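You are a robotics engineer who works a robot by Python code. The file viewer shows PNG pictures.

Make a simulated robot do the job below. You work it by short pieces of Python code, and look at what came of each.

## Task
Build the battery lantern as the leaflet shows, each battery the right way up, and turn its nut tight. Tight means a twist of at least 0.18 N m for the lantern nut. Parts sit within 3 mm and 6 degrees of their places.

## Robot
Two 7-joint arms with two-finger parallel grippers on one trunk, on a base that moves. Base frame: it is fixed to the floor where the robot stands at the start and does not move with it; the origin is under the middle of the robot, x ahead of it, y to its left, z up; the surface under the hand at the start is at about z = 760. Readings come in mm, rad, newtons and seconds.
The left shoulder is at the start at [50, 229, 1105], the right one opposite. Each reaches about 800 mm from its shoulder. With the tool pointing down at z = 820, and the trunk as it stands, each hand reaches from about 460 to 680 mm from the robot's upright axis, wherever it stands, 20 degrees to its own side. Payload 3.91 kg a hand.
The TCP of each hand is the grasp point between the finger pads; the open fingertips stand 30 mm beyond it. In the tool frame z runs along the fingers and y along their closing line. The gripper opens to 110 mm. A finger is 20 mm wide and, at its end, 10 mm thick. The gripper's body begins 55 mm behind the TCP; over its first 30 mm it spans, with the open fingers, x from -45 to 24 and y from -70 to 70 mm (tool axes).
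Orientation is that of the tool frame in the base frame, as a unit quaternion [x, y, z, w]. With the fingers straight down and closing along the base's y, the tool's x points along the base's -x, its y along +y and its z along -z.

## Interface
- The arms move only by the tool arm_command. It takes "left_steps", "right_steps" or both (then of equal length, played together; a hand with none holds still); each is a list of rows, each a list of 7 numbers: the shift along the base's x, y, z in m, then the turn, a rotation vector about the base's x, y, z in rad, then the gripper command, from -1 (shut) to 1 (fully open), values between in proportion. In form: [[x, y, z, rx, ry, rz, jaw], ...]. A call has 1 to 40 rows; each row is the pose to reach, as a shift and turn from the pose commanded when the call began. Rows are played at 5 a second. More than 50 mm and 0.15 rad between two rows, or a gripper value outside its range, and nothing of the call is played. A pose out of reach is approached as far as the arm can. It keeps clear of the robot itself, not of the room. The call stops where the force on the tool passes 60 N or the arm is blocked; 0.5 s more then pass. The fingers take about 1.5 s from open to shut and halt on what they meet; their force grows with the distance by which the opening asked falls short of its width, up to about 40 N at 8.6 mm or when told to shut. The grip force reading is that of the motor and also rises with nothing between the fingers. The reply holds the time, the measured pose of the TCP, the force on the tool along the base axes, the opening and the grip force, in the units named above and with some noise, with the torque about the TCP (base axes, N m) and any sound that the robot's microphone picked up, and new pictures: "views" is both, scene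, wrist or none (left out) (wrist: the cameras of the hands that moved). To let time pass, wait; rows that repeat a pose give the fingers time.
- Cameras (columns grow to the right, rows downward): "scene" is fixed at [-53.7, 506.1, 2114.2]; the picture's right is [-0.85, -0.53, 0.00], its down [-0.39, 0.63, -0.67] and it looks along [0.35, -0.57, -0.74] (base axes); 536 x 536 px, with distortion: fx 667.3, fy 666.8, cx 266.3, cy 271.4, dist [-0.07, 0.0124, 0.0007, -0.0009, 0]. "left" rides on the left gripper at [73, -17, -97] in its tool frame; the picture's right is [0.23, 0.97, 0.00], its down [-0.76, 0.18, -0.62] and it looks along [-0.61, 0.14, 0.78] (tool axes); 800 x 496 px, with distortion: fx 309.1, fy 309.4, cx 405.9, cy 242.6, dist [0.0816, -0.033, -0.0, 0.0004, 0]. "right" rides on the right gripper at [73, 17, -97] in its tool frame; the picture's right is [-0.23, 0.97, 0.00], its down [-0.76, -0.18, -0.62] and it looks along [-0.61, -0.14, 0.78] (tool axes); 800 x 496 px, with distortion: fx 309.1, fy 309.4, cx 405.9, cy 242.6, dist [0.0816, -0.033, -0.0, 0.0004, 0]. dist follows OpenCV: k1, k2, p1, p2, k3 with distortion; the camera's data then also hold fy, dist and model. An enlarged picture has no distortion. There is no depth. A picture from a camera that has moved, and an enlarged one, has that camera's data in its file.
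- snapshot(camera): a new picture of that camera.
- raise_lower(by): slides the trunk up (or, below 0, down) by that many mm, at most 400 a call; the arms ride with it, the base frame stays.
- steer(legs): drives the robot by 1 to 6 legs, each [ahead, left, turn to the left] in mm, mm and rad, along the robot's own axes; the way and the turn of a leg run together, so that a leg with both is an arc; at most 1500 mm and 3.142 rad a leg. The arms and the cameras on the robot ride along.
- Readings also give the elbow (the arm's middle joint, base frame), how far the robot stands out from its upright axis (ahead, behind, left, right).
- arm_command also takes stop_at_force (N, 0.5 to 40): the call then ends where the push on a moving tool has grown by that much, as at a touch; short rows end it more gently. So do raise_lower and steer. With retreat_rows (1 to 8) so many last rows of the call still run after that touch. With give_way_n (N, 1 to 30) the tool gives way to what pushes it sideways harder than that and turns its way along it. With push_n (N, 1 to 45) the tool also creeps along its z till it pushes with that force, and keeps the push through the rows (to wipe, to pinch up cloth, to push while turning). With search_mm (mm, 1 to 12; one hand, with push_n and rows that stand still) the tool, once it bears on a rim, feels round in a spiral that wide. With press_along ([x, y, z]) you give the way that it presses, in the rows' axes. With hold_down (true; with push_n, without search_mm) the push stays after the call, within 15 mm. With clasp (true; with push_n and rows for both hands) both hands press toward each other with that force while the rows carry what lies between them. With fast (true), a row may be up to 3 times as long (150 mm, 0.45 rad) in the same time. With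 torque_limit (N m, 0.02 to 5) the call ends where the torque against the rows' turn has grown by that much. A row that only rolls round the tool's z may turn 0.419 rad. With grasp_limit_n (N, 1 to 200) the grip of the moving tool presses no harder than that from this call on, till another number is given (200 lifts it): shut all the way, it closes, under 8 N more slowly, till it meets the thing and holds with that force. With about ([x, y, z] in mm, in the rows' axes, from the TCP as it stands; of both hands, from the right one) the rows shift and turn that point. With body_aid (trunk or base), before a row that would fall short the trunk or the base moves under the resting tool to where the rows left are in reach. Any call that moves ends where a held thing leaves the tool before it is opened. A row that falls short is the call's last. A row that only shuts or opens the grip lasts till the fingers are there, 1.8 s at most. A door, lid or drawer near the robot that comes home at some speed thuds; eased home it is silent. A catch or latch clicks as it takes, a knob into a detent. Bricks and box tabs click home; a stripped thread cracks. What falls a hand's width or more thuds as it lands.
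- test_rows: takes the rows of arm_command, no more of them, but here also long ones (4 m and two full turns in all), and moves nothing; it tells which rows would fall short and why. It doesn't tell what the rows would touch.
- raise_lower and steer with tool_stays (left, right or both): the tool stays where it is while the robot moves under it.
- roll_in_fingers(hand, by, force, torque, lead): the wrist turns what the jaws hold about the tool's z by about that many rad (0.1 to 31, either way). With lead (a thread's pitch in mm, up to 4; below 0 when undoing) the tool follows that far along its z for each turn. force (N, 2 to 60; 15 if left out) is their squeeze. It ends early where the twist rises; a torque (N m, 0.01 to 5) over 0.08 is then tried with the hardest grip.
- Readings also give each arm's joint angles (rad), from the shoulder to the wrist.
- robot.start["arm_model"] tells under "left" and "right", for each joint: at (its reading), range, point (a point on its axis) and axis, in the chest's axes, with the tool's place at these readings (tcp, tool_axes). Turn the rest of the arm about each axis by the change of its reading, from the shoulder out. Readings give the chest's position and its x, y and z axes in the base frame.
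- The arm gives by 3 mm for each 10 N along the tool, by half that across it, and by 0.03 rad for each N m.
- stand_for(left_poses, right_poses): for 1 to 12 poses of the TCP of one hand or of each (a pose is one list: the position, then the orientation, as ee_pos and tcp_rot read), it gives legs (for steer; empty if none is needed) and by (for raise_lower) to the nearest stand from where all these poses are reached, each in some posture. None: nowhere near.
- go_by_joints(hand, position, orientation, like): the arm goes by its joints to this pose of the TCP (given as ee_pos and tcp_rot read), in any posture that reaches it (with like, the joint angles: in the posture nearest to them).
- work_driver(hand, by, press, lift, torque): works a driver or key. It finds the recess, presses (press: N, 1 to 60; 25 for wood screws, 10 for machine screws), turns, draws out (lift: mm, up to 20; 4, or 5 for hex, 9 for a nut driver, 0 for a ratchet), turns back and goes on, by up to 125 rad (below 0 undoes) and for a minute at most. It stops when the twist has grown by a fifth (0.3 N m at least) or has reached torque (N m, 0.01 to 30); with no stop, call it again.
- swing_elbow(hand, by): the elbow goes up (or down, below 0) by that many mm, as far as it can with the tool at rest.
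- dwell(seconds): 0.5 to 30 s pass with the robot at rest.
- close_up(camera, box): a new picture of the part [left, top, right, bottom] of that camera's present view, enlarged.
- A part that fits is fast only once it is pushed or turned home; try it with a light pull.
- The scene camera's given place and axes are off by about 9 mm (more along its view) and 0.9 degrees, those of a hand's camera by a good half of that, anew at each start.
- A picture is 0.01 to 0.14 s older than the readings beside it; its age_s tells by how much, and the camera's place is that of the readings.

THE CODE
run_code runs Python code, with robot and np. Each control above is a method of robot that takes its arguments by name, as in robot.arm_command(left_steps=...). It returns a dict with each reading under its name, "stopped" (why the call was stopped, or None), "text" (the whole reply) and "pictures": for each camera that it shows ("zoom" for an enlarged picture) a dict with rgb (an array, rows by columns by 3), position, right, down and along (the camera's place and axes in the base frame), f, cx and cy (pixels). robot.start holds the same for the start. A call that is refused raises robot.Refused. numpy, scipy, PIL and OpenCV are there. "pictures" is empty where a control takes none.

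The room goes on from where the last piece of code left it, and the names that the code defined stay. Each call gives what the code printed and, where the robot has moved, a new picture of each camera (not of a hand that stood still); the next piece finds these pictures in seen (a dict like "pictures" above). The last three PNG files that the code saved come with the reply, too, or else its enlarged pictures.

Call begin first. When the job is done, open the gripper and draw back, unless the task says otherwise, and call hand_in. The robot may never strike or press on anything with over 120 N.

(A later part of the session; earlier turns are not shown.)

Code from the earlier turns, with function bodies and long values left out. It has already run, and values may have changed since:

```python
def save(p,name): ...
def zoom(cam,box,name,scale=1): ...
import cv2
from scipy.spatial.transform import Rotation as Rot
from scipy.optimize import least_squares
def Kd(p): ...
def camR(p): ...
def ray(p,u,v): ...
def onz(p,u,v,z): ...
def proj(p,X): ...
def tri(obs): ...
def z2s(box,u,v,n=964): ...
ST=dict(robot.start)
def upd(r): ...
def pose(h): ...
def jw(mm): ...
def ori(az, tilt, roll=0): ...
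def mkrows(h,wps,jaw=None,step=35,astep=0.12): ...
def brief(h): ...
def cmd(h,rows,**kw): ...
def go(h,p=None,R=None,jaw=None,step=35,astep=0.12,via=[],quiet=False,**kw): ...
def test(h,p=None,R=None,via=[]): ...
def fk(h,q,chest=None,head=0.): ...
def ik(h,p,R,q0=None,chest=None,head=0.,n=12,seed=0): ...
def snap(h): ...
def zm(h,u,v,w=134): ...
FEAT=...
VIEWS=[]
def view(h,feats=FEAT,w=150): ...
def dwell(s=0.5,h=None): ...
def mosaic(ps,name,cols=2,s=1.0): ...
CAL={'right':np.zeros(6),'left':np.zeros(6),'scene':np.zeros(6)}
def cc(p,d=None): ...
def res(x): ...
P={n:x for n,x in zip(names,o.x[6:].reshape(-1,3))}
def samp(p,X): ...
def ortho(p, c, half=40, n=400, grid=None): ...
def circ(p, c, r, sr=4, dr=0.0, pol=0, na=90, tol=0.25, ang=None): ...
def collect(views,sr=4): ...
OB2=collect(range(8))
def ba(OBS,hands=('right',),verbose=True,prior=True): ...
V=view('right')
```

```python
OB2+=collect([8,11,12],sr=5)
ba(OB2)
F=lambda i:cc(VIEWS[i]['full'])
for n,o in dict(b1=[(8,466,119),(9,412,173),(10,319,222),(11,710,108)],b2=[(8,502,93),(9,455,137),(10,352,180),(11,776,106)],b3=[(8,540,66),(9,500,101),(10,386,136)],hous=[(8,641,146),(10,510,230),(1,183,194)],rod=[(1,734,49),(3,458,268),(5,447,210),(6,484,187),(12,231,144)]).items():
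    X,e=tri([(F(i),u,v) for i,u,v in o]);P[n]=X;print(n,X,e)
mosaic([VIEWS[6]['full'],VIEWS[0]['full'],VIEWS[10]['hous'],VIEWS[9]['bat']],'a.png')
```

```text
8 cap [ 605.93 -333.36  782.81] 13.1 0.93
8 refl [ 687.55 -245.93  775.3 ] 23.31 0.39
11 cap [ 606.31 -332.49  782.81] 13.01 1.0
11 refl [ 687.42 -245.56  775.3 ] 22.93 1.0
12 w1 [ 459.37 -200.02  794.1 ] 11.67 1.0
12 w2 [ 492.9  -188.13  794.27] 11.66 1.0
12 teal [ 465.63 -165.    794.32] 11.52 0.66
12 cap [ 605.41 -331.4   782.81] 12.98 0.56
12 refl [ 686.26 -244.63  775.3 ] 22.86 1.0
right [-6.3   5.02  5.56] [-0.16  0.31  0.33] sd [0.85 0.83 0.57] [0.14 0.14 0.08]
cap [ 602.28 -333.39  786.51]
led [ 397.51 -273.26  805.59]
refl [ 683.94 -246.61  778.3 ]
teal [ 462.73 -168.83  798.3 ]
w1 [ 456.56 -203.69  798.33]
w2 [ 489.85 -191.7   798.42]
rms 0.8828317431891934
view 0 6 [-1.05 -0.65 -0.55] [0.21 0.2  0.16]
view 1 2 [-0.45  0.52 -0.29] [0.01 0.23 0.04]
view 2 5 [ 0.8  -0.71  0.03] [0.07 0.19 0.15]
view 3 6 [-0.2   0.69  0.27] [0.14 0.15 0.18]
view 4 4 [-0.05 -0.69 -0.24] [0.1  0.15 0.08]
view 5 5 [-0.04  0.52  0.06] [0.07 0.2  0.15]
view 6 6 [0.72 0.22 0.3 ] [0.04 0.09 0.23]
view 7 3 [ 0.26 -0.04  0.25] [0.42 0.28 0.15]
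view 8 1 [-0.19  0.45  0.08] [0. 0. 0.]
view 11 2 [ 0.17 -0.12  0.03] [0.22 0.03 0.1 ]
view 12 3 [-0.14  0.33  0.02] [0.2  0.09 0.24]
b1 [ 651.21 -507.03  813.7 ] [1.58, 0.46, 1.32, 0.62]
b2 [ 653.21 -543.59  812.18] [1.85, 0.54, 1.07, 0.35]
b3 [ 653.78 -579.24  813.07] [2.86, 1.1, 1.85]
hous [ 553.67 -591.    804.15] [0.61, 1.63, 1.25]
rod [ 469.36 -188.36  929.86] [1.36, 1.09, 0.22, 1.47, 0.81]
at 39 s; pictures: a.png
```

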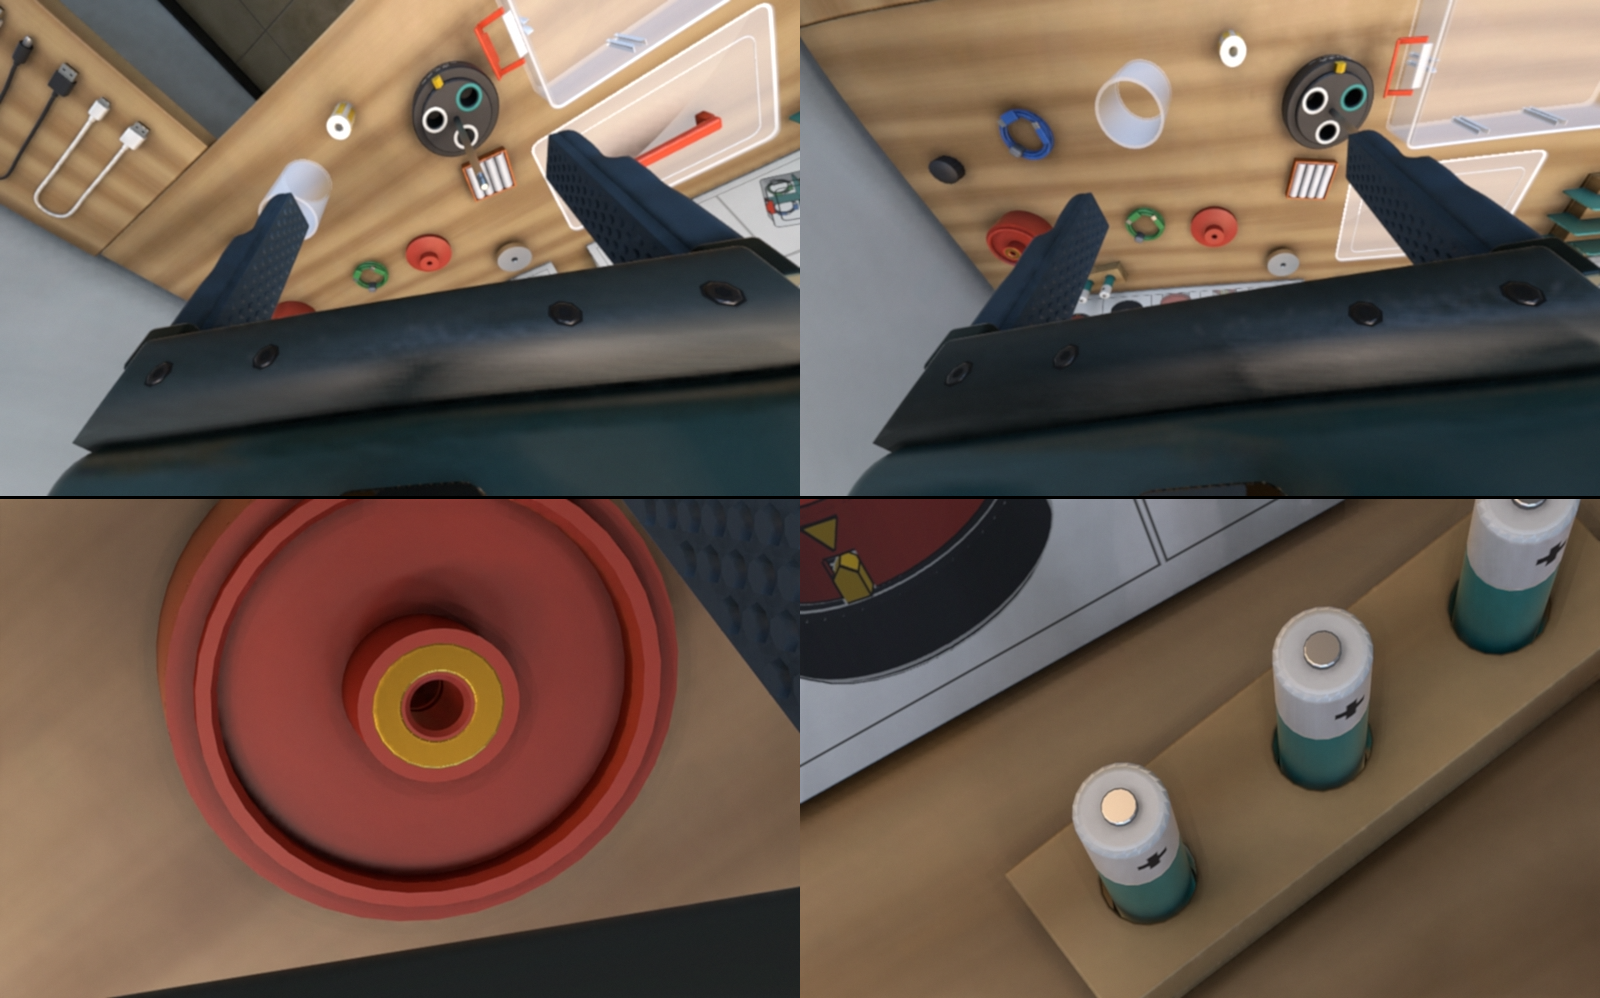

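```python
p=snap('right');pos,R=pose('right')
MOUNT={}
for h in('left','right'):
    q=robot.start['pictures'][h];Rt=Rot.from_quat(robot.start[h+'_tcp_rot']).as_matrix()
    MOUNT[h]=(Rt.T@(q['position']-np.array(robot.start[h+'_ee_pos'])),Rt.T@camR(q));print(h,MOUNT[h])
def toolpose(p):
    t,M=MOUNT[p['hand']];Rt=camR(p)@M.T;return np.array(p['position'])-Rt@t,Rt
def t2w(p,X):
    o,Rt=toolpose(p);return o+np.array(X,float)@Rt.T
T=[[10,-55,30],[-10,-55,30],[10,55,30],[-10,55,30]]
print(proj(p,t2w(p,T)));print(proj(cc(p),t2w(p,T)))
a=zm('right',290,215,134);b=zm('right',560,160,134)
def mark(p,X,col=(0,255,0),cal=True,im=None):
    im=p['rgb'].copy() if im is None else im
    for u,v in proj(cc(p) if cal else p,X):
        if abs(u)<5000 and abs(v)<5000: cv2.drawMarker(im,(int(round(u)),int(round(v))),col,cv2.MARKER_CROSS,12,1)
    return im
mosaic([mark(q,t2w(q,T),(255,0,0),False,mark(q,t2w(q,T))) for q in(a,b)],'a.png')
for n,o in dict(rimcorner=[(6,557,107),(0,609,148),(12,292,141),(4,450,259)],rimc2=[(12,206,272),(5,575,96)],latch1=[(6,478,25),(0,598,40),(3,486,221)],latch2=[(6,503,77),(0,585,97),(3,453,220)],traytop=[(0,487,197),(6,473,200),(12,430,157)],leafcorner=[(8,184,252),(9,100,302),(11,331,63),(1,523,224)],leafc2=[(8,550,59),(9,522,68),(10,413,55)]).items():
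    X,e=tri([(F(i),u,v) for i,u,v in o]);print(n,X,e)
```

```text
left (array([ 73.1, -16.3, -94.8]), array([[ 0.23, -0.76, -0.61],
       [ 0.97,  0.18,  0.14],
       [ 0.  , -0.62,  0.78]]))
right (array([ 73.13,  16.75, -97.3 ]), array([[-0.22, -0.76, -0.61],
       [ 0.97, -0.18, -0.14],
       [-0.  , -0.62,  0.78]]))
[[287.94 203.41]
 [306.06 236.22]
 [527.8  152.56]
 [526.87 193.47]]
[[294.94 190.47]
 [313.29 225.48]
 [546.96 134.03]
 [544.15 178.33]]
rimcorner [ 469.49 -165.71  903.75] [34.48, 3.38, 33.72, 26.7]
rimc2 [380.3  -96.71 804.85] [0.12, 0.12]
latch1 [ 424.77 -133.61  799.83] [0.74, 3.66, 2.97]
latch2 [ 466.58 -140.58  801.09] [3.99, 1.85, 3.53]
traytop [ 569.58 -233.42  773.45] [0.94, 0.07, 1.01]
leafcorner [ 740.63 -213.21  763.26] [1.21, 0.37, 0.31, 1.12]
leafc2 [ 684.17 -629.93  761.18] [2.38, 1.23, 1.54]
at 39 s; pictures: a.png
```

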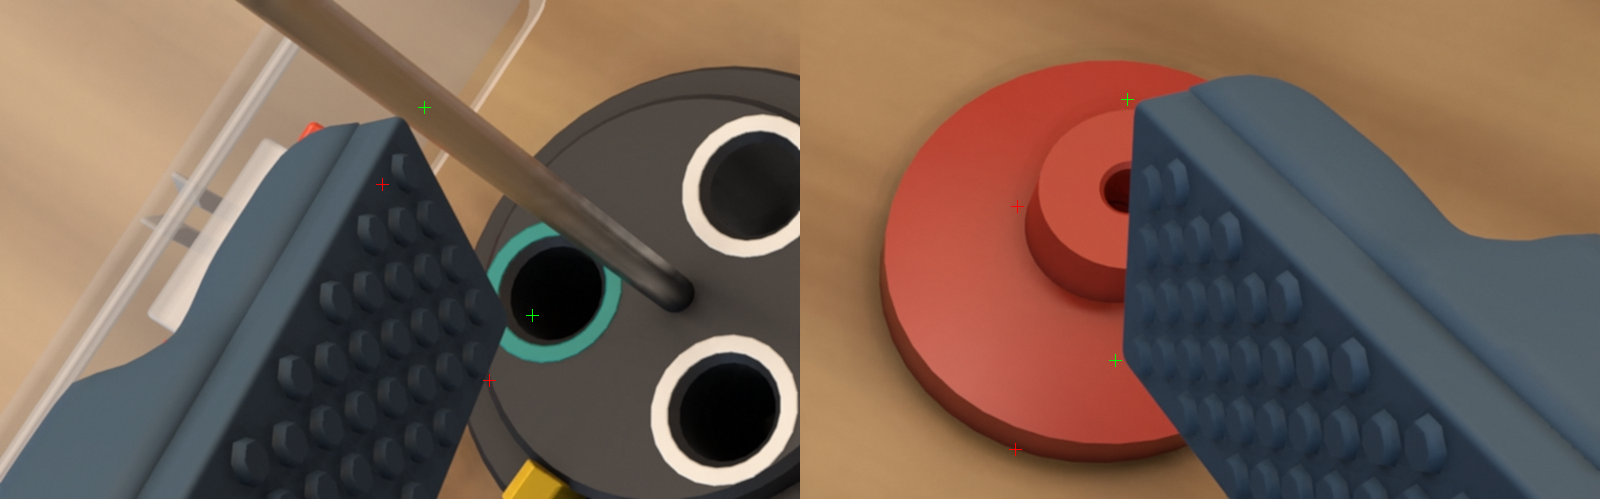

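```python
go('right',[510,-400,1010],ori(5,55,180))
q0=np.array(ST['right_joint angles']);q1=q0.copy();q1[4]-=np.pi;q1[5]*=-1;q1[6]+=np.pi;print(q1)
for t in np.linspace(0,1,7): print(fk('right',q0+(q1-q0)*t)[0])
pos,R=pose('right')
r=upd(robot.go_by_joints(hand='right',position=list(pos),orientation=list(R.as_quat()),like=list(q1)));print(r['text']);brief('right')
```

```text
>> right joints allow a turn about the tool's z of: [5.411, -0.524]
right t 40.5 pos [ 511.9 -399.5 1009.7] z [ 0.82  0.07 -0.57] F [-0.4 -0.2  0.3] T [-0.03 -0.01  0.  ] w 110.0 gf 0.0 q [ 1.23  1.52 -1.26  2.02  1.01 -0.7  -2.47] elb [  82.5 -538.4 1122.5] stop None
[ 1.23  1.52 -1.26  2.02 -2.13  0.7   0.67]
[ 512.16 -398.92 1010.66]
[ 540.91 -397.43 1073.82]
[ 540.54 -362.78 1116.23]
[ 524.   -321.46 1115.73]
[ 508.33 -305.22 1077.34]
[ 504.75 -332.84 1030.13]
[ 512.21 -399.07 1010.59]
time_s: 45.0
left_ee_pos: [398.9, 200.9, 1059.7]
left_tcp_rot: [0.0, 1.0, 0.0, 0.0]
left_wrist_force: [0.8, -0.3, 0.2]
left_ft_torque: [0.01, 0.01, 0.02]
left_grip_width: 110.1
left_gripper_force: 0.1
left_joint angles: [1.82, 0.89, -1.482, 1.979, 1.831, -1.765, 1.122]
left_elbow: [254.2, 458.1, 1186.6]
right_ee_pos: [512.4, -399.7, 1009.1]
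right_tcp_rot: [0.886, 0.035, 0.462, -0.02]
right_wrist_force: [1.2, 0.2, 0.1]
right_ft_torque: [0.02, 0.03, -0.04]
right_grip_width: 110.0
right_gripper_force: 0.1
right_joint angles: [1.208, 1.525, -1.246, 2.021, -2.135, 0.696, 0.674]
right_elbow: [82.0, -537.3, 1125.6]
trunk travel left (down, up): [-351.0, 152.0]
robot x, y, heading: [-0.0, -3.5, 0.005]
stands out: [547.0, 295.0, 519.0, 598.0]
chest position: [0.8, 0.3, 1133.7]
chest axes: [[1.0, 0.0, 0.0], [0.0, 1.0, 0.0], [0.0, 0.0, 1.0]]
right t 45.0 pos [ 512.4 -399.7 1009.1] z [ 0.82  0.07 -0.57] F [1.2 0.2 0.1] T [ 0.02  0.03 -0.04] w 110.0 gf 0.1 q [ 1.21  1.52 -1.25  2.02 -2.13  0.7   0.67] elb [  82.  -537.3 1125.6] stop None
at 45 s; pictures: scene, right
```

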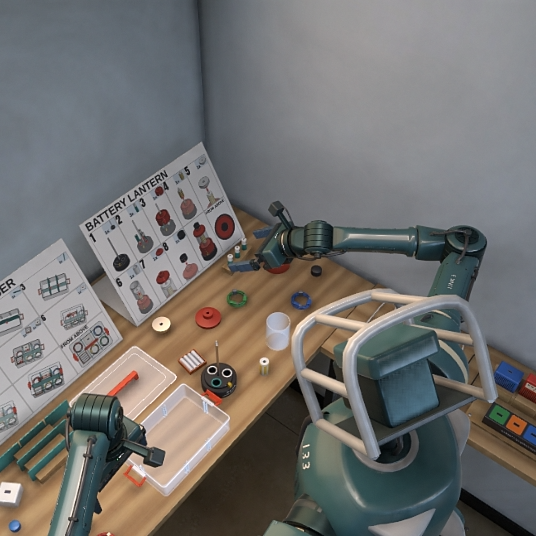

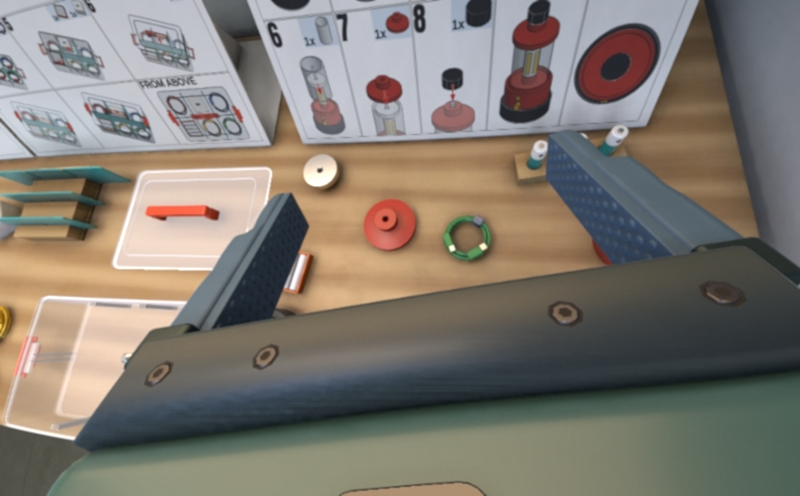

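```python
def frame(z,x):
    z=np.array(z,float);z/=np.linalg.norm(z);x=np.array(x,float);x=x-z*np.dot(x,z);x/=np.linalg.norm(x)
    return Rot.from_matrix(np.array([x,np.cross(z,x),z]).T)
def show(h,name,p,R,n=8,k=4):
    print(name)
    for m,q,e in ik(h,np.array(p,float),R,ST[h+'_joint angles'],n=n)[:k]: print('   ',round(m,2),q,e)
for az in(-45,-69,-95):
    R=ori(az,52,180);show('left','teal %d'%az,np.array([463,-169,815])-R.apply([0,0,20]),R)
c,s=np.cos(np.radians(52)),np.sin(np.radians(52))
for ph in(30,60):
    a,b=np.cos(np.radians(ph)),np.sin(np.radians(ph))
    RL=frame([s*a,-c,-s*b],[0,1,0]);RR=frame([s*a,c,-s*b],[0,-1,0])
    show('left','hand L %d'%ph,np.array([520,-30,950])-RL.apply([0,0,20]),RL)
    show('right','hand R %d'%ph,np.array([520,-64,950])-RR.apply([0,0,20]),RR)
test('right',[635,-505,830],ori(-10,52,180))
test('right',[445,-215,880],ori(50,52,180))
test('right',[500,-205,850],ori(130,50,180),via=[([510,-300,950],ori(70,52,180))])
```

```text
teal -45
    0.51 [ 1.1   0.11 -1.68  1.62  0.29 -0.88 -2.02] [326.61 244.34 991.59]
    0.01 [ 1.06  0.12 -1.64  1.62 -2.85  0.9   1.07] [320.69 245.43 980.75]
    0.0 [ 0.19 -0.31 -0.65  1.62 -0.01 -1.06  3.  ] [120.33 123.03 850.21]
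teal -69
    0.58 [ 0.97  0.19 -1.43  1.52 -2.28  0.65  0.15] [306.14 269.4  961.4 ]
    0.18 [ 0.54 -0.   -0.87  1.52  0.68 -1.    2.82] [220.68 213.51 874.11]
    0.11 [ 1.7  -0.08 -2.4   1.52  2.75  0.23  2.37] [ 357.87  190.23 1159.7 ]
teal -95
    0.53 [ 1.02  0.13 -1.37  1.23  1.68 -0.8   2.25] [317.73 248.62 976.  ]
    0.53 [ 1.02  0.12 -1.35  1.23 -1.47  0.81 -0.89] [316.59 248.15 974.03]
    0.25 [ 0.61 -0.15 -0.61  1.23  1.   -1.31  2.12] [238.21 170.62 893.02]
hand L 30
    0.52 [ 0.99  0.57 -1.25  1.99  0.36 -0.8  -0.4 ] [280.73 381.09 990.23]
    0.52 [ 0.47  0.21 -0.63  1.99  0.41 -1.04 -1.11] [204.21 283.4  869.06]
    0.14 [ 0.49  0.24 -0.66  1.99 -2.72  1.03  2.07] [208.9  291.6  873.67]
    0.13 [ 0.71  0.45 -0.93  1.99 -2.73  0.91  2.4 ] [247.49 348.55 924.93]
hand R 30
    0.43 [ 0.36  0.38 -0.39  2.08  0.69 -1.04 -1.3 ] [ 170.25 -337.53  868.41]
    0.43 [ 0.7   0.77 -0.89  2.08  0.64 -0.73 -0.8 ] [ 210.48 -434.35  964.3 ]
    0.42 [ 0.46  0.55 -0.55  2.08 -2.45  0.92  2.02] [ 184.64 -382.3   899.22]
    0.36 [ 0.69  0.77 -0.88  2.08 -2.5   0.73  2.33] [ 209.59 -433.07  961.92]
hand L 60
    0.71 [ 1.19  0.52 -1.23  1.8   1.1  -0.98 -0.52] [ 311.72  366.39 1035.63]
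    0.56 [ 0.73  0.17 -0.59  1.8   0.78 -1.45 -0.88] [267.13 271.42 914.79]
    0.51 [ 0.98  0.42 -0.96  1.8  -2.14  1.17  2.5 ] [297.43 340.84 981.3 ]
    0.26 [ 1.45  0.56 -1.56  1.8  -1.94  0.76  2.75] [ 322.26  377.03 1102.36]
hand R 60
    0.62 [ 1.05  0.75 -1.05  1.89  1.26 -1.   -0.76] [ 262.49 -428.19 1024.71]
    0.62 [ 1.03  0.74 -1.02  1.89 -1.89  1.02  2.38] [ 261.79 -426.24 1019.9 ]
    0.39 [ 0.59  0.21 -0.28  1.89  0.85 -1.62 -1.11] [ 235.68 -288.01  891.24]
every row is in reach
every row is in reach
every row is in reach
at 45 s; pictures: scene
```

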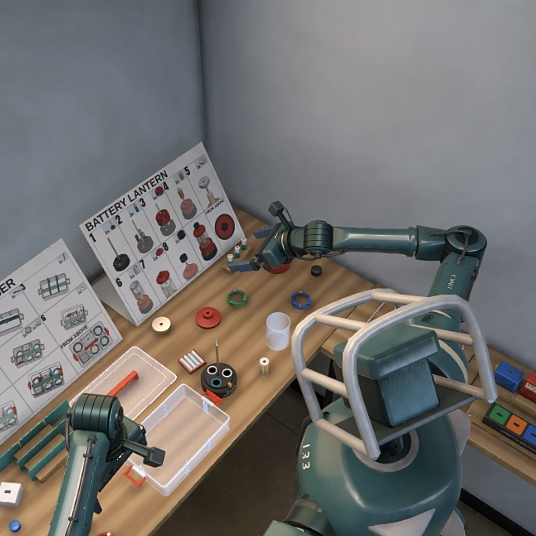

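```python
FEAT.update(base=[470,-188,798],cap=list(P['cap']),refl=list(P['refl']),led=list(P['led']))
FL={k:FEAT[k] for k in('base','cap','refl','led')}
n0=len(VIEWS)
for p,R in [([440,-70,1030],ori(-30,0)),([470,-110,1020],ori(-80,0)),([480,-100,1020],ori(-135,0)),([450,-100,1000],ori(-50,30,180)),([430,-100,950],ori(-50,52,180))]:
    go('left',p,R,astep=0.14); dwell(0.5); view('left',FL,w=170)
mosaic([V['full'] for V in VIEWS[n0:]],'a.png')
p=snap('left');pos,R=pose('left');Rt=R.as_matrix();print(Rt.T@(p['position']-pos),Rt.T@camR(p))
```

```text
>> left joints allow a turn about the tool's z of: [3.84, -2.269]
left t 47.0 pos [ 441.4  -70.9 1029.3] z [-0. -0. -1.] F [ 0.1 -0.6  0.4] T [0.   0.02 0.02] w 110.1 gf 0.2 q [ 1.75  0.02 -1.52  1.35  1.74 -1.67  0.82] elb [ 358.6  214.9 1183.9] stop None
view 14 ['full', 'hand', 'base', 'cap', 'refl', 'led']
  >> left joints allow a turn about the tool's z of: [2.793, -3.142]
left t 49.2 pos [ 469.  -111.1 1021.4] z [-0. -0. -1.] F [-0.5  0.   0.2] T [ 0.03 -0.05  0.02] w 110.1 gf 0.1 q [ 1.7  -0.15 -1.5   1.06  1.66 -1.68 -0.17] elb [ 349.2  165.5 1176.1] stop None
view 15 ['full', 'hand', 'base', 'cap', 'refl', 'led']
  >> left joints allow a turn about the tool's z of: [1.745, -4.189]
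left t 51.5 pos [ 480.5  -99.7 1019.4] z [-0.01 -0.   -1.  ] F [ 0.6 -0.5  0.3] T [ 0.   -0.03 -0.02] w 110.1 gf 0.1 q [ 1.7  -0.13 -1.48  1.05  1.65 -1.7  -1.17] elb [ 353.7  170.5 1170.2] stop None
view 16 ['full', 'hand', 'base', 'cap', 'refl', 'led']
  >> left joints allow a turn about the tool's z of: [0.524, -6.109]
left t 54.9 pos [ 450.  -100.3 1001.7] z [ 0.32 -0.39 -0.86] F [ 0.   0.8 -0.1] T [0.02 0.01 0.02] w 110.1 gf 0.1 q [ 1.65  0.21 -1.55  1.74  1.32 -1.18 -2.43] elb [ 357.6  271.8 1155.5] stop None
view 17 ['full', 'hand', 'base', 'led']
  >> left joints allow a turn about the tool's z of: [2.793, -3.665]
left t 56.5 pos [430.  -99.7 949.2] z [ 0.5  -0.61 -0.61] F [ 0.1 -1.  -0.7] T [-0.01  0.    0.  ] w 110.1 gf 0.1 q [ 1.42  0.35 -1.65  2.01  0.62 -0.95 -2.06] elb [ 340.9  318.3 1085.9] stop None
view 18 ['full', 'hand', 'base', 'cap', 'led']
[ 70.13 -15.6  -97.26] [[ 0.23 -0.76 -0.61]
 [ 0.97  0.18  0.14]
 [ 0.01 -0.62  0.78]]
at 57 s; pictures: scene, left, a.png
```

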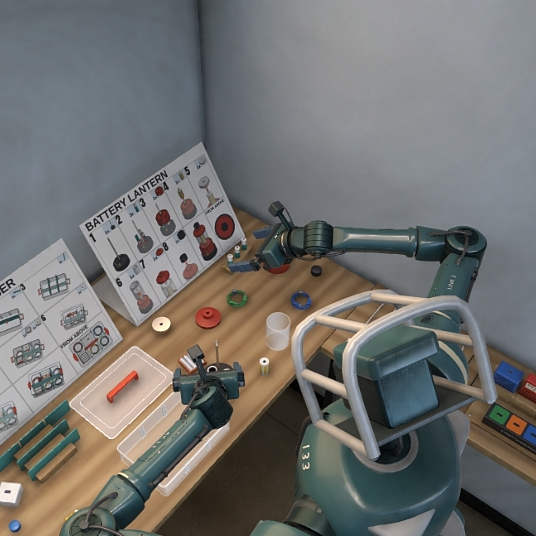

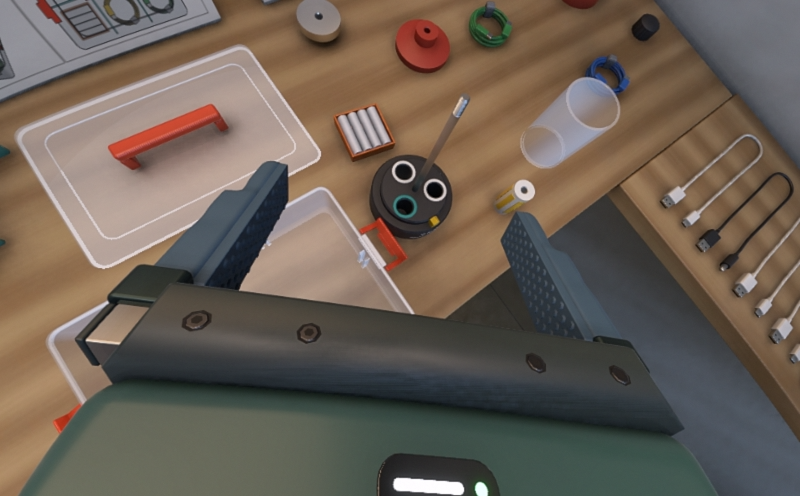

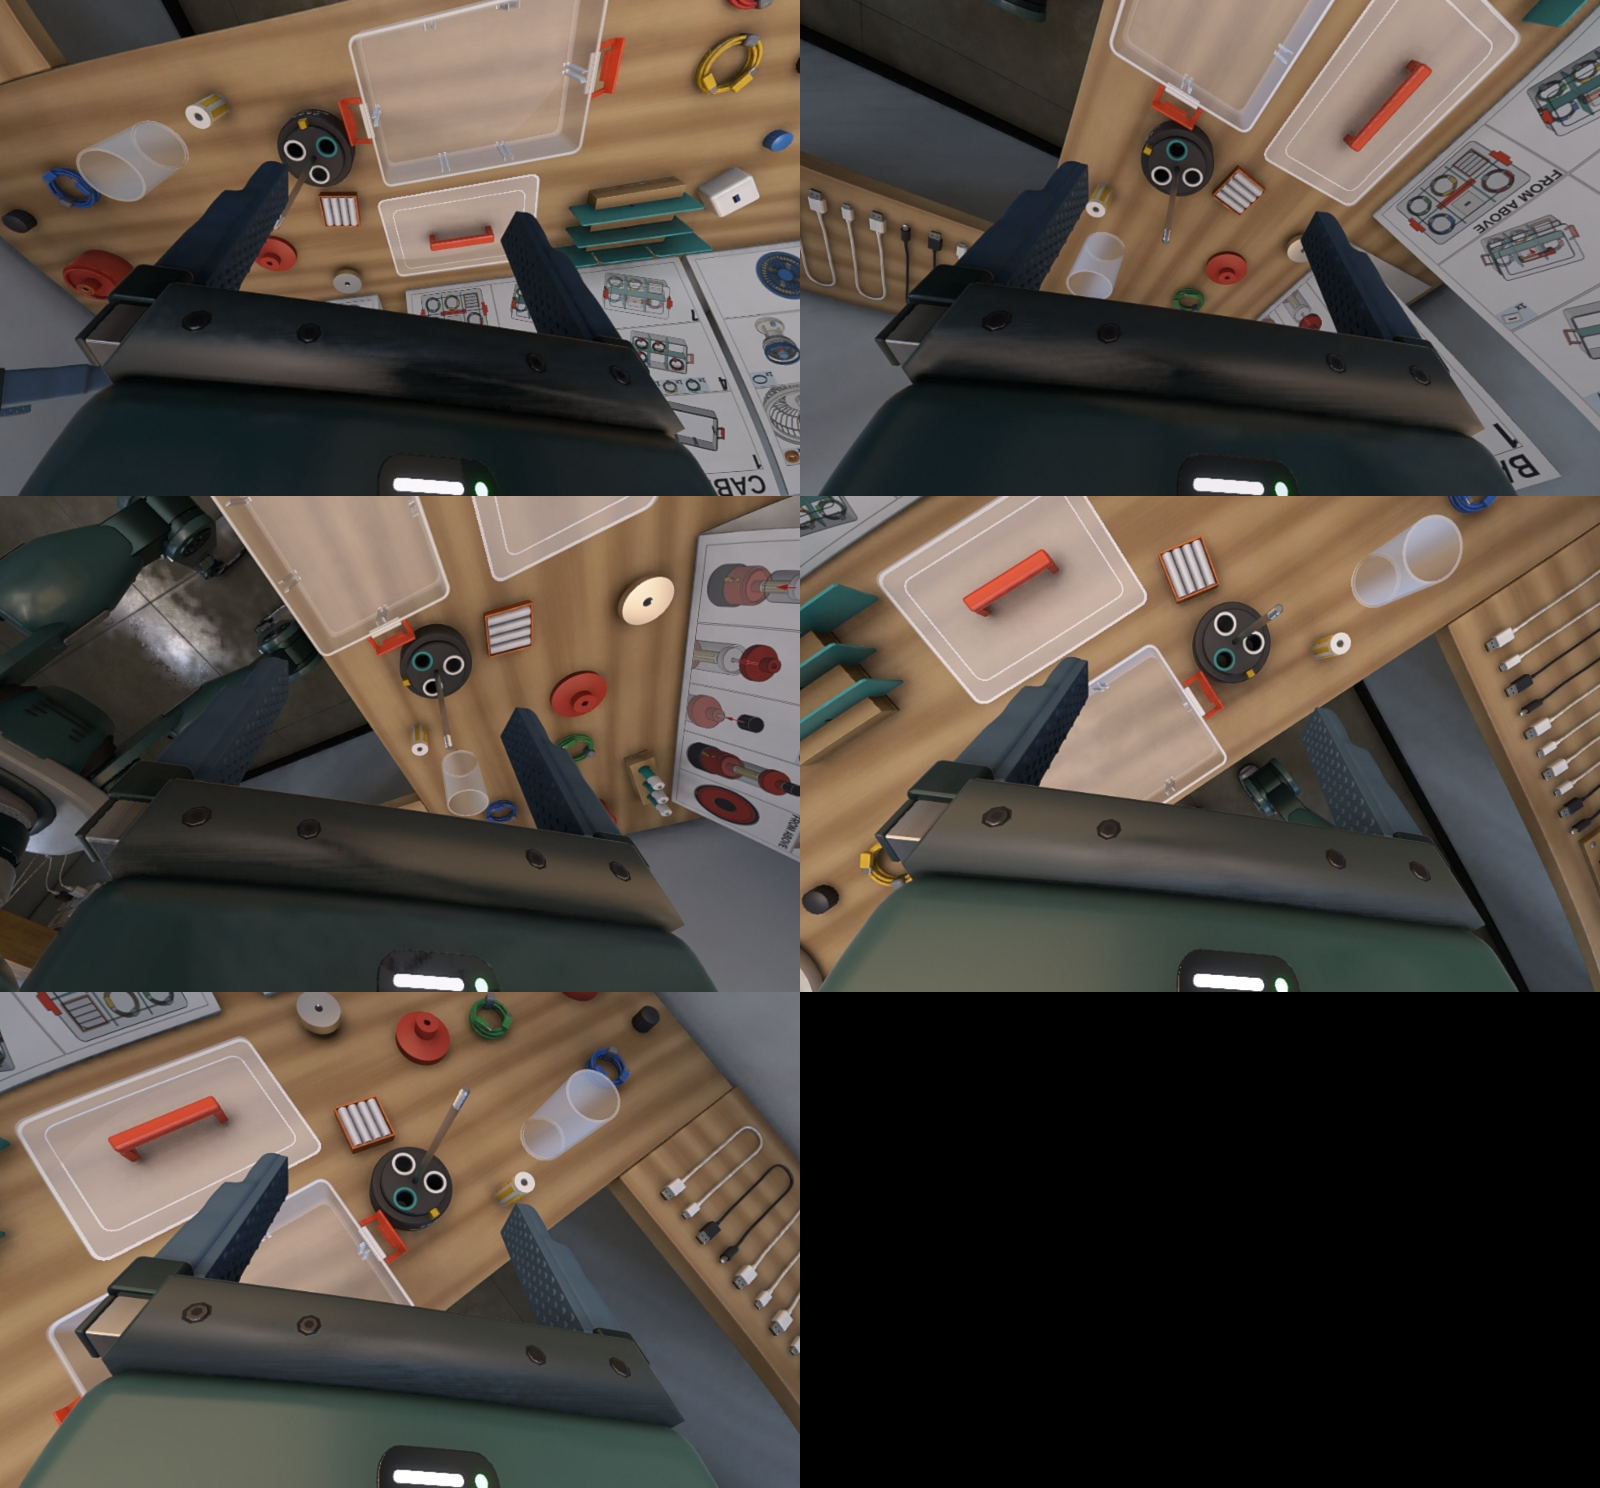

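```python
def nomM(h):
    s=1 if h=='left' else -1
    M=np.array([[0.23*s,0.97,0],[-0.76,0.18*s,-0.62],[-0.61,0.14*s,0.78]]).T;u,_,vt=np.linalg.svd(M);return np.array([73,-17*s,-97.]),u@vt
for i,V in enumerate(VIEWS):
    p=V['full'];Rt=Rot.from_quat(p['quat']).as_matrix();t,M=nomM(p['hand'])
    print(i,p['hand'],Rt.T@(p['position']-p['tcp']),'world',p['position']-p['tcp']-Rt@t,np.degrees(Rot.from_matrix(Rt.T@camR(p)@M.T).as_rotvec()))
for k in range(3):
    dwell(0.5);p=snap('left');print(p['tcp'],p['position'])
```

```text
0 right [ 73.32  15.96 -95.79] world [-0.33 -1.04 -1.21] [ 0.13  0.04 -0.09]
1 right [ 73.47  16.81 -96.18] world [-0.32 -0.19 -0.89] [ 0.03  0.13 -0.21]
2 right [ 73.04  14.25 -96.1 ] world [ 1.92 -1.97 -0.9 ] [ 0.01  0.05 -0.05]
3 right [ 72.41  16.92 -95.98] world [ 0.08  0.59 -1.01] [-0.05  0.   -0.32]
4 right [ 72.86  18.25 -94.85] world [-1.06 -0.69 -2.15] [ 0.03  0.25 -0.13]
5 right [ 73.71  17.14 -95.  ] world [-0.64 -0.37 -2.  ] [-0.    0.04 -0.01]
6 right [ 70.77  17.48 -96.6 ] world [ 2.17 -0.7  -0.4 ] [ 0.12  0.06 -0.15]
7 right [ 72.56  17.62 -96.41] world [ 0.73 -0.2  -0.59] [ 0.14  0.04 -0.03]
8 right [ 72.09  17.75 -97.48] world [-1.15 -0.29 -0.47] [ 0.03 -0.01 -0.2 ]
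9 right [ 73.49  17.62 -94.4 ] world [ 1.73 -1.49 -1.47] [ 0.12 -0.08 -0.15]
10 right [ 73.52  16.76 -96.64] world [ 0.64 -0.16 -0.11] [ 0.07  0.22 -0.18]
11 right [ 72.09  17.74 -95.3 ] world [ 0.89 -0.54 -1.78] [ 0.09  0.05 -0.15]
12 right [ 70.48  18.29 -95.56] world [ 0.39 -1.27 -2.88] [-0.05  0.24 -0.1 ]
13 right [ 70.52  18.21 -95.52] world [ 0.39 -1.17 -2.88] [-0.05  0.24 -0.09]
14 left [ 73.81 -17.33 -96.35] world [-0.87  0.12 -0.64] [0.01 0.16 0.22]
15 left [ 73.81 -16.51 -95.57] world [ 0.34  0.89 -1.43] [-0.03  0.09  0.21]
16 left [ 73.43 -17.51 -96.75] world [-0.05  0.66 -0.26] [-0.07  0.17  0.12]
17 left [ 70.14 -16.82 -96.34] world [-1.5   1.53 -2.01] [-0.18  0.22  0.23]
18 left [ 70.13 -15.6  -97.26] world [-2.35  0.61 -2.09] [0.23 0.02 0.02]
[430.3 -99.8 949.2] [ 421.3  -63.6 1064.1]
[430.2 -99.8 949.2] [ 421.3  -63.6 1064.1]
[430.2 -99.8 949.1] [ 421.3  -63.6 1064.1]
at 58 s; pictures: scene
```

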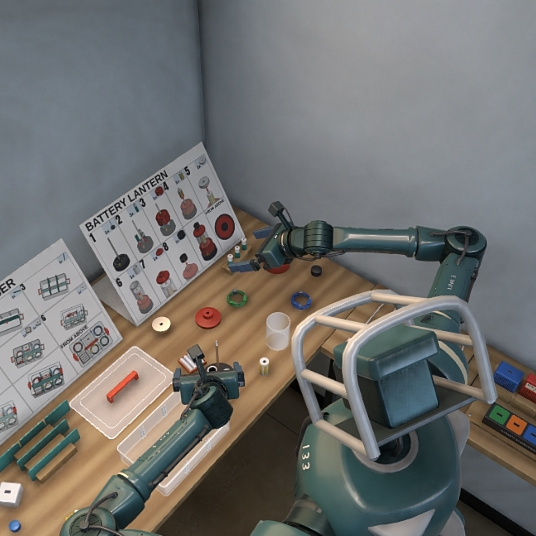

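```python
MODE=['tcp','quat']
def cc(p,d=None):
    h=p['hand'];d=CAL[h] if d is None else d
    R=camR(p);o=np.array(p['position'])
    if h!='scene' and 'tcp' in p:
        t,M=nomM(h);Rt=Rot.from_quat(p['quat']).as_matrix()
        if MODE[1]=='quat': R=Rt@M
        else: Rt=R@M.T
        if MODE[0]=='tcp': o=p['tcp']+Rt@t
    q=dict(p);q['position']=o+R@d[:3]
    R2=R@Rot.from_rotvec(d[3:]).as_matrix();q['right'],q['down'],q['along']=R2.T;return q
for m in(['cam','cam'],['tcp','cam'],['tcp','quat']):
    MODE[:]=m;print(m);ba(OB2,verbose=m[0]=='tcp')
```

```text
['cam', 'cam']
right [-6.3   5.02  5.56] [-0.16  0.31  0.33] sd [0.85 0.83 0.57] [0.14 0.14 0.08]
cap [ 602.28 -333.39  786.51]
led [ 397.51 -273.26  805.59]
refl [ 683.94 -246.61  778.3 ]
teal [ 462.73 -168.83  798.3 ]
w1 [ 456.56 -203.69  798.33]
w2 [ 489.85 -191.7   798.42]
rms 0.8828317568344912
['tcp', 'cam']
right [-5.2   4.38  4.8 ] [-0.31  0.19  0.38] sd [0.69 0.67 0.46] [0.12 0.12 0.07]
cap [ 602.59 -333.2   787.31]
led [ 396.64 -272.08  805.63]
refl [ 683.85 -246.06  779.79]
teal [ 462.42 -167.23  798.73]
w1 [ 456.11 -202.21  798.86]
w2 [ 489.62 -190.18  798.9 ]
rms 0.7114675567177041
view 0 6 [-0.02 -0.11 -0.08] [0.16 0.17 0.08]
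view 1 2 [0.02 0.43 0.06] [0.02 0.06 0.08]
view 2 5 [-0.53  0.66  0.06] [0.12 0.16 0.12]
view 3 6 [ 0.01 -0.52 -0.21] [0.07 0.15 0.07]
view 4 4 [ 0.03 -0.55 -0.19] [0.08 0.09 0.1 ]
view 5 5 [1.05 0.33 0.52] [0.21 0.12 0.18]
view 6 6 [-0.45 -0.08 -0.21] [0.13 0.09 0.13]
view 7 3 [ 0.34 -0.43  0.15] [0.04 0.08 0.14]
view 8 1 [0.33 0.44 0.25] [0. 0. 0.]
view 11 2 [-0.36 -0.27 -0.26] [0.01 0.02 0.11]
view 12 3 [-0.23  0.67  0.19] [0.07 0.12 0.23]
['tcp', 'quat']
right [-5.26  4.18  5.49] [-0.24  0.27  0.16] sd [0.77 0.75 0.51] [0.13 0.13 0.07]
cap [ 603.66 -333.12  785.39]
led [ 396.71 -271.99  804.9 ]
refl [ 685.23 -245.42  777.67]
teal [ 462.33 -167.02  797.87]
w1 [ 456.07 -202.05  798.01]
w2 [ 489.57 -189.94  798.  ]
rms 0.7936202134323954
view 0 6 [-0.2   0.23 -0.13] [0.16 0.21 0.14]
view 1 2 [0.27 0.19 0.24] [0.09 0.15 0.12]
view 2 5 [-0.65  0.64 -0.01] [0.15 0.21 0.09]
view 3 6 [ 0.36 -0.85 -0.34] [0.32 0.27 0.1 ]
view 4 4 [-0.43 -0.24  0.07] [0.06 0.07 0.1 ]
view 5 5 [1.1  0.24 0.51] [0.15 0.12 0.2 ]
view 6 6 [-0.3  -0.1  -0.14] [0.16 0.16 0.1 ]
view 7 3 [ 0.31 -0.45  0.09] [0.16 0.08 0.11]
view 8 1 [0.38 0.44 0.27] [0. 0. 0.]
view 11 2 [-0.23 -0.27 -0.19] [0.07 0.04 0.06]
view 12 3 [-0.35  0.66  0.08] [0.2  0.05 0.3 ]
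at 58 s; pictures: none, as the robot has not moved
```

```python
WT=[0.55,0.3]
def toolpose(p):
    t,M=nomM(p['hand']);Rq=Rot.from_quat(p['quat']);Rc=Rot.from_matrix(camR(p)@M.T)
    Rt=(Rot.from_rotvec((Rq*Rc.inv()).as_rotvec()*WT[1])*Rc).as_matrix()
    return WT[0]*p['tcp']+(1-WT[0])*(np.array(p['position'])-Rt@t),Rt
def cc(p,d=None):
    h=p['hand'];d=CAL[h] if d is None else d
    R=camR(p);o=np.array(p['position'])
    if h!='scene' and 'tcp' in p:
        t,M=nomM(h);o,Rt=toolpose(p);o=o+Rt@t;R=Rt@M
    q=dict(p);q['position']=o+R@d[:3]
    R2=R@Rot.from_rotvec(d[3:]).as_matrix();q['right'],q['down'],q['along']=R2.T;return q
ba(OB2)
lob={14:dict(teal=(326,146),w1=(294,149),w2=(319,174),led=(199,115),refl=(347,283)),15:dict(teal=(376,149),w1=(359,176),w2=(392,176),led=(296,208),cap=(427,277)),16:dict(teal=(422,164),w2=(454,168),w1=(431,191),led=(420,252),cap=(586,210),refl=(647,105)),17:dict(teal=(424,162),w2=(425,127),w1=(454,147),led=(539,147)),18:dict(teal=(405,206),w2=(404,171),w1=(434,189),led=(524,190),cap=(427,30),refl=(318,16))}
ba(OB2+[(VIEWS[i]['full'],n,uv,i) for i in lob for n,uv in lob[i].items()],hands=('right','left'),verbose=False)
OB3=collect(range(14,19),sr=3)
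ba(OB2+OB3,hands=('right','left'))
```

```text
right [-5.7   4.55  5.38] [-0.23  0.27  0.29] sd [0.48 0.46 0.32] [0.08 0.08 0.05]
cap [ 602.85 -333.26  786.23]
led [ 397.06 -272.58  805.32]
refl [ 684.39 -246.07  778.35]
teal [ 462.52 -167.87  798.21]
w1 [ 456.3  -202.81  798.29]
w2 [ 489.7  -190.77  798.34]
rms 0.49264382053758965
view 0 6 [-0.55 -0.23 -0.31] [0.11 0.09 0.12]
view 1 2 [-0.11  0.39 -0.04] [0.03 0.04 0.07]
view 2 5 [0.02 0.04 0.02] [0.05 0.1  0.04]
view 3 6 [ 0.05 -0.1  -0.04] [0.09 0.16 0.06]
view 4 4 [-0.18 -0.5  -0.11] [0.05 0.09 0.09]
view 5 5 [0.57 0.39 0.31] [0.13 0.09 0.09]
view 6 6 [0.13 0.05 0.04] [0.08 0.07 0.06]
view 7 3 [ 0.29 -0.26  0.17] [0.12 0.11 0.14]
view 8 1 [0.11 0.45 0.18] [0. 0. 0.]
view 11 2 [-0.07 -0.2  -0.1 ] [0.08 0.   0.09]
view 12 3 [-0.23  0.51  0.07] [0.17 0.05 0.25]
right [-6.35  4.65  5.32] [-0.18  0.43  0.16] sd [0.78 0.73 0.48] [0.12 0.13 0.07]
left [  3.28  -0.43 -10.47] [ 0.07 -0.12  0.02] sd [0.91 0.8  0.59] [0.12 0.13 0.09]
cap [ 603.14 -333.03  785.7 ]
led [ 396.99 -272.81  804.24]
refl [ 685.62 -245.12  776.61]
teal [ 462.04 -167.74  797.55]
w1 [ 455.54 -202.91  798.43]
w2 [ 489.52 -190.58  797.65]
rms 0.8620723113577257
14 w1 [ 457.33 -202.5   798.43] 11.68 1.0
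14 w2 [ 491.09 -190.44  797.65] 11.69 0.89
14 teal [ 463.6  -167.5   797.55] 11.58 1.0
14 led [ 398.49 -274.57  804.24] 11.19 1.0
14 cap [ 605.66 -333.61  785.7 ] 13.1 0.86
14 refl [ 687.58 -245.45  776.61] 23.2 0.99
15 w1 [ 455.92 -203.18  798.43] 11.64 1.0
15 w2 [ 489.45 -191.16  797.65] 11.65 1.0
15 teal [ 462.03 -168.41  797.55] 11.56 1.0
15 led [ 396.69 -275.05  804.24] 11.14 0.99
15 cap [ 603.15 -332.68  785.7 ] 13.02 0.74
15 refl [ 684.55 -245.26  776.61] 22.91 0.52
16 w1 [ 456.12 -203.68  798.43] 11.62 0.77
16 w2 [ 489.45 -191.77  797.65] 11.63 1.0
16 teal [ 461.94 -169.04  797.55] 11.54 1.0
16 led [ 396.54 -275.08  804.24] 11.09 1.0
16 cap [ 603.35 -332.7   785.7 ] 12.95 1.0
16 refl [ 685.   -245.88  776.61] 23.0 1.0
17 w1 [ 455.19 -202.43  798.43] 11.59 0.78
17 w2 [ 488.59 -190.28  797.65] 11.62 1.0
17 teal [ 461.05 -167.52  797.55] 11.51 1.0
17 led [ 396.28 -273.42  804.24] 11.06 1.0
18 w1 [ 454.7  -202.74  798.43] 11.59 1.0
18 w2 [ 488.19 -190.74  797.65] 11.62 1.0
18 teal [ 460.68 -168.05  797.55] 11.52 1.0
18 led [ 396.1  -274.23  804.24] 11.07 0.99
18 cap [ 602.98 -332.32  785.7 ] 13.01 0.86
right [-6.17  4.73  5.15] [-0.19  0.38  0.21] sd [0.46 0.43 0.29] [0.07 0.08 0.04]
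left [  1.32  -1.9  -10.93] [-0.05  0.06  0.31] sd [0.49 0.5  0.33] [0.08 0.07 0.05]
cap [ 603.18 -333.08  785.7 ]
led [ 396.84 -272.81  805.49]
refl [ 685.11 -245.51  777.51]
teal [ 462.13 -167.68  797.86]
w1 [ 456.02 -202.74  797.99]
w2 [ 489.49 -190.56  797.92]
rms 0.505351809641278
view 0 6 [-0.53 -0.12 -0.28] [0.07 0.1  0.13]
view 1 2 [-0.19  0.41 -0.1 ] [0.   0.1  0.05]
view 2 5 [0.1  0.08 0.05] [0.05 0.08 0.03]
view 3 6 [ 0.14 -0.15 -0.08] [0.16 0.14 0.07]
view 4 4 [ 0.01 -0.62 -0.23] [0.09 0.09 0.05]
view 5 5 [0.74 0.26 0.35] [0.21 0.1  0.06]
view 6 6 [0.31 0.03 0.11] [0.09 0.17 0.11]
view 7 3 [ 0.24 -0.19  0.13] [0.09 0.19 0.12]
view 8 1 [-0.16  0.46  0.09] [0. 0. 0.]
view 11 2 [-0.14 -0.28 -0.16] [0.09 0.03 0.1 ]
view 12 3 [0.03 0.41 0.15] [0.13 0.15 0.17]
view 14 6 [ 0.23  0.3  -0.03] [0.08 0.13 0.1 ]
view 15 5 [-0.81  0.11 -0.15] [0.09 0.02 0.14]
view 16 6 [-0.03 -0.18  0.1 ] [0.09 0.08 0.06]
view 17 4 [-0.08  0.09 -0.02] [0.08 0.06 0.01]
view 18 5 [-0.13 -0.14  0.07] [0.14 0.07 0.05]
at 58 s; pictures: none, as the robot has not moved
```

```python
def jaw(h,mm,n=1,**kw):
    j=-1.0 if mm<=0 else jw(mm)
    r=cmd(h,[[0,0,0,0,0,0,j]]*n,**kw);brief(h);return r
ims=[]
for h in('right','left'):
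    jaw(h,26);dwell(0.5);w=ST[h+'_grip_width']/2
    T=[[x,y,z] for x in(-10,10) for y in(-w,w) for z in(30,0)]+[[0,0,0],[0,0,20]]
    p=snap(h);u,v=proj(cc(p),t2w(p,[[0,0,15]]))[0];q=zm(h,u,v,230);ims.append(mark(q,t2w(q,T)))
mosaic(ims,'a.png')
```

```text
>> right joints allow a turn about the tool's z of: [2.269, -3.665]
right t 59.9 pos [ 512.3 -399.4 1008.9] z [ 0.82  0.07 -0.57] F [-0.7 -0.9  0.5] T [ 0.01  0.02 -0.04] w 25.8 gf 0.1 q [ 1.21  1.52 -1.24  2.02 -2.13  0.7   0.67] elb [  81.8 -535.8 1124.3] stop None
  >> left joints allow a turn about the tool's z of: [2.793, -3.665]
left t 61.7 pos [430.3 -99.8 949.1] z [ 0.5  -0.61 -0.62] F [ 0.9  0.  -0.1] T [0.03 0.   0.03] w 26.2 gf 0.0 q [ 1.42  0.35 -1.65  2.01  0.62 -0.95 -2.06] elb [ 340.9  318.3 1085.9] stop None
at 62 s; pictures: scene, right, left, a.png
```

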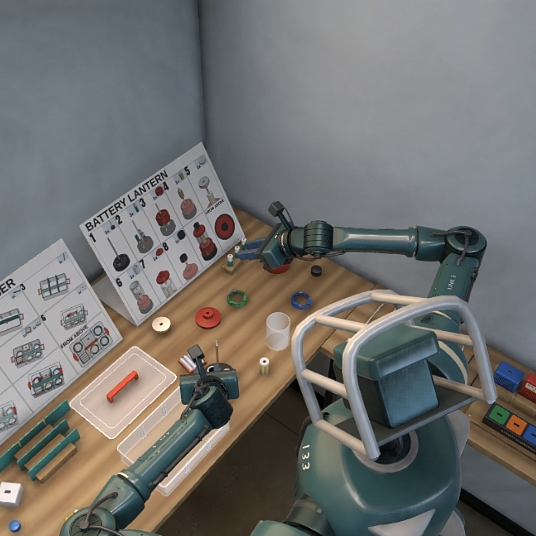

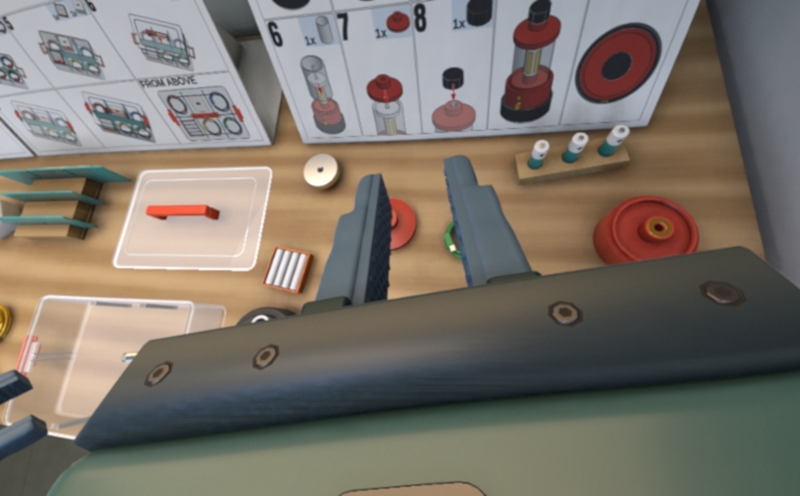

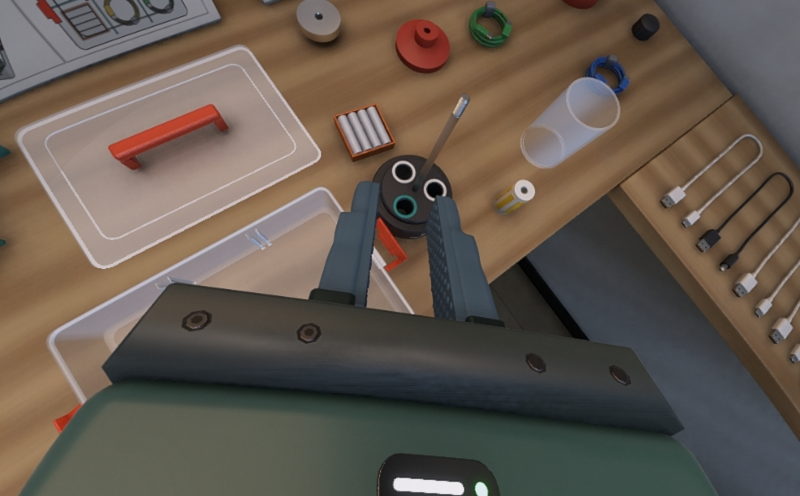

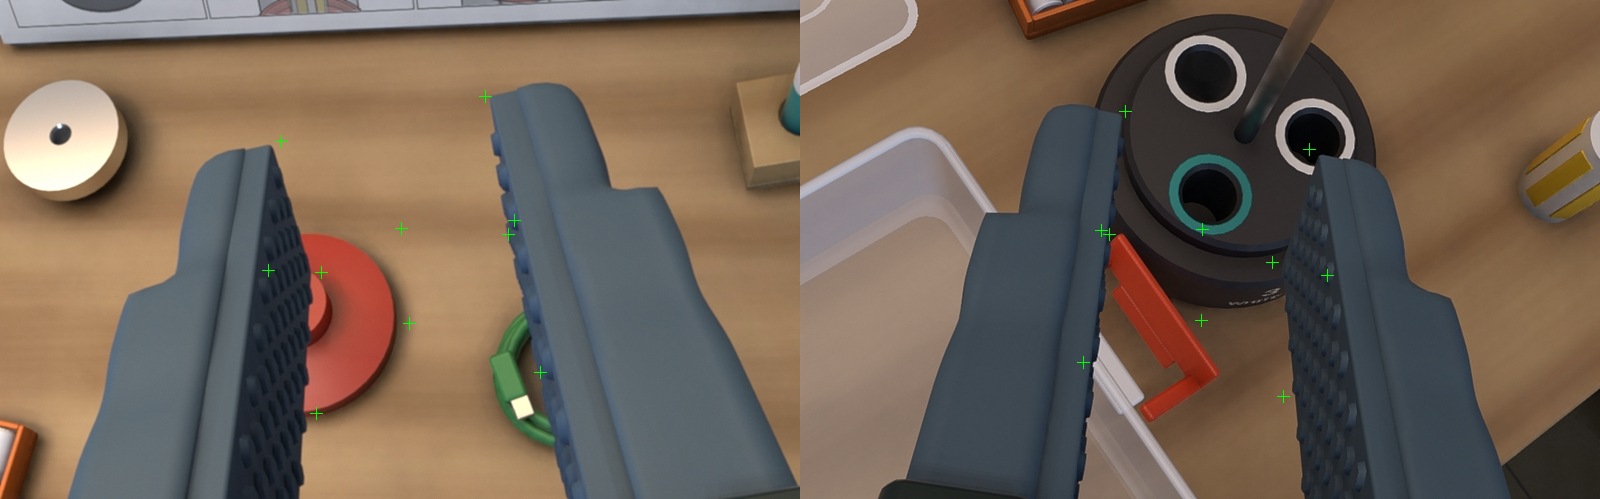

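```python
def fine(h,p,R,tol=0.4,n=3,**kw):
    for k in range(n):
        pos,Rm=pose(h);e=np.array(p)-pos;a=(R*Rm.inv()).as_rotvec()
        if np.linalg.norm(e)<tol and np.linalg.norm(a)<0.004: break
        rows=mkrows(h,[(p,R)]);rows+=[rows[-1]]
        r=upd(robot.arm_command(**{h+'_steps':rows},**kw))
        if r['stopped']: print('STOP',r['stopped']);break
    pos,Rm=pose(h);print('fine',h,pos,'err',pos-np.array(p),np.degrees((Rm*R.inv()).as_rotvec()),'F',np.array(ST[h+'_wrist_force']))
def fwd(az): return np.array([np.cos(np.radians(az)),np.sin(np.radians(az)),0])
def cornerpose(top,az,t,d=9.5,h=10):
    R=ori(az,t,180);return np.array(top,float)+d*fwd(az)-[0,0,h]-R.apply([10,0,30]),R
for n in('b1','b2','b3'):
    ob=[]
    for i in(8,9,10):
        q=cc(VIEWS[i]['bat']);c,r,s=circ(q,[*P[n][:2],813],2.7,sr=3,dr=0.3);print(n,i,c,round(r,2),round(s,2))
        if s>0.5: ob.append((q,*proj(q,c)[0]))
    if len(ob)>1: print(tri(ob))
p,R=cornerpose([651.5,-507,813],-10,40);print(p)
go('right',p+[0,0,45],R,jaw=jw(23));fine('right',p+[0,0,45],R)
def look(h,X,w=134):
    p=snap(h);u,v=proj(cc(p),X)[0];return zm(h,u,v,w)
q=look('right',[651.5,-507,805],200);save(q,'a.png')
print(circ(cc(q),[651.5,-507,813],2.7,sr=3,dr=0.3))
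```

```text
b1 8 [ 651.25 -507.95  813.  ] 2.74 0.9
b1 9 [ 651.63 -506.97  813.  ] 2.48 1.0
b1 10 [ 651.62 -505.84  813.  ] 2.52 1.0
(array([ 650.85, -506.91,  814.85]), [0.7, 0.15, 0.55])
b2 8 [ 652.5  -544.15  813.  ] 2.73 0.83
b2 9 [ 652.98 -543.22  813.  ] 2.73 0.87
b2 10 [ 652.93 -542.13  813.  ] 2.51 1.0
(array([ 652.16, -542.84,  814.79]), [0.74, 0.19, 0.55])
b3 8 [ 653.72 -580.31  813.  ] 2.71 0.57
b3 9 [ 653.78 -579.24  813.  ] 2.7 0
b3 10 [ 653.78 -579.24  813.  ] 2.7 0
[ 634.32 -503.97  819.55]
  >> right joints allow a turn about the tool's z of: [2.793, -3.316]
right t 64.1 pos [ 634.3 -503.   864.9] z [ 0.63 -0.11 -0.77] F [-0.3 -0.9  0. ] T [0.01 0.01 0.02] w 22.6 gf 0.0 q [ 1.16  1.01 -1.29  1.09 -1.95  0.73  0.35] elb [ 217.1 -481.5 1063.5] stop None
fine right [ 636.6 -505.1  865.1] err [ 2.28 -1.13  0.55] [-0.32  0.36  0.22] F [0.2 0.3 0. ]
(array([ 651.47, -507.12,  813.  ]), np.float64(2.518714974688376), np.float64(1.0))
at 66 s; pictures: scene, right, a.png
```

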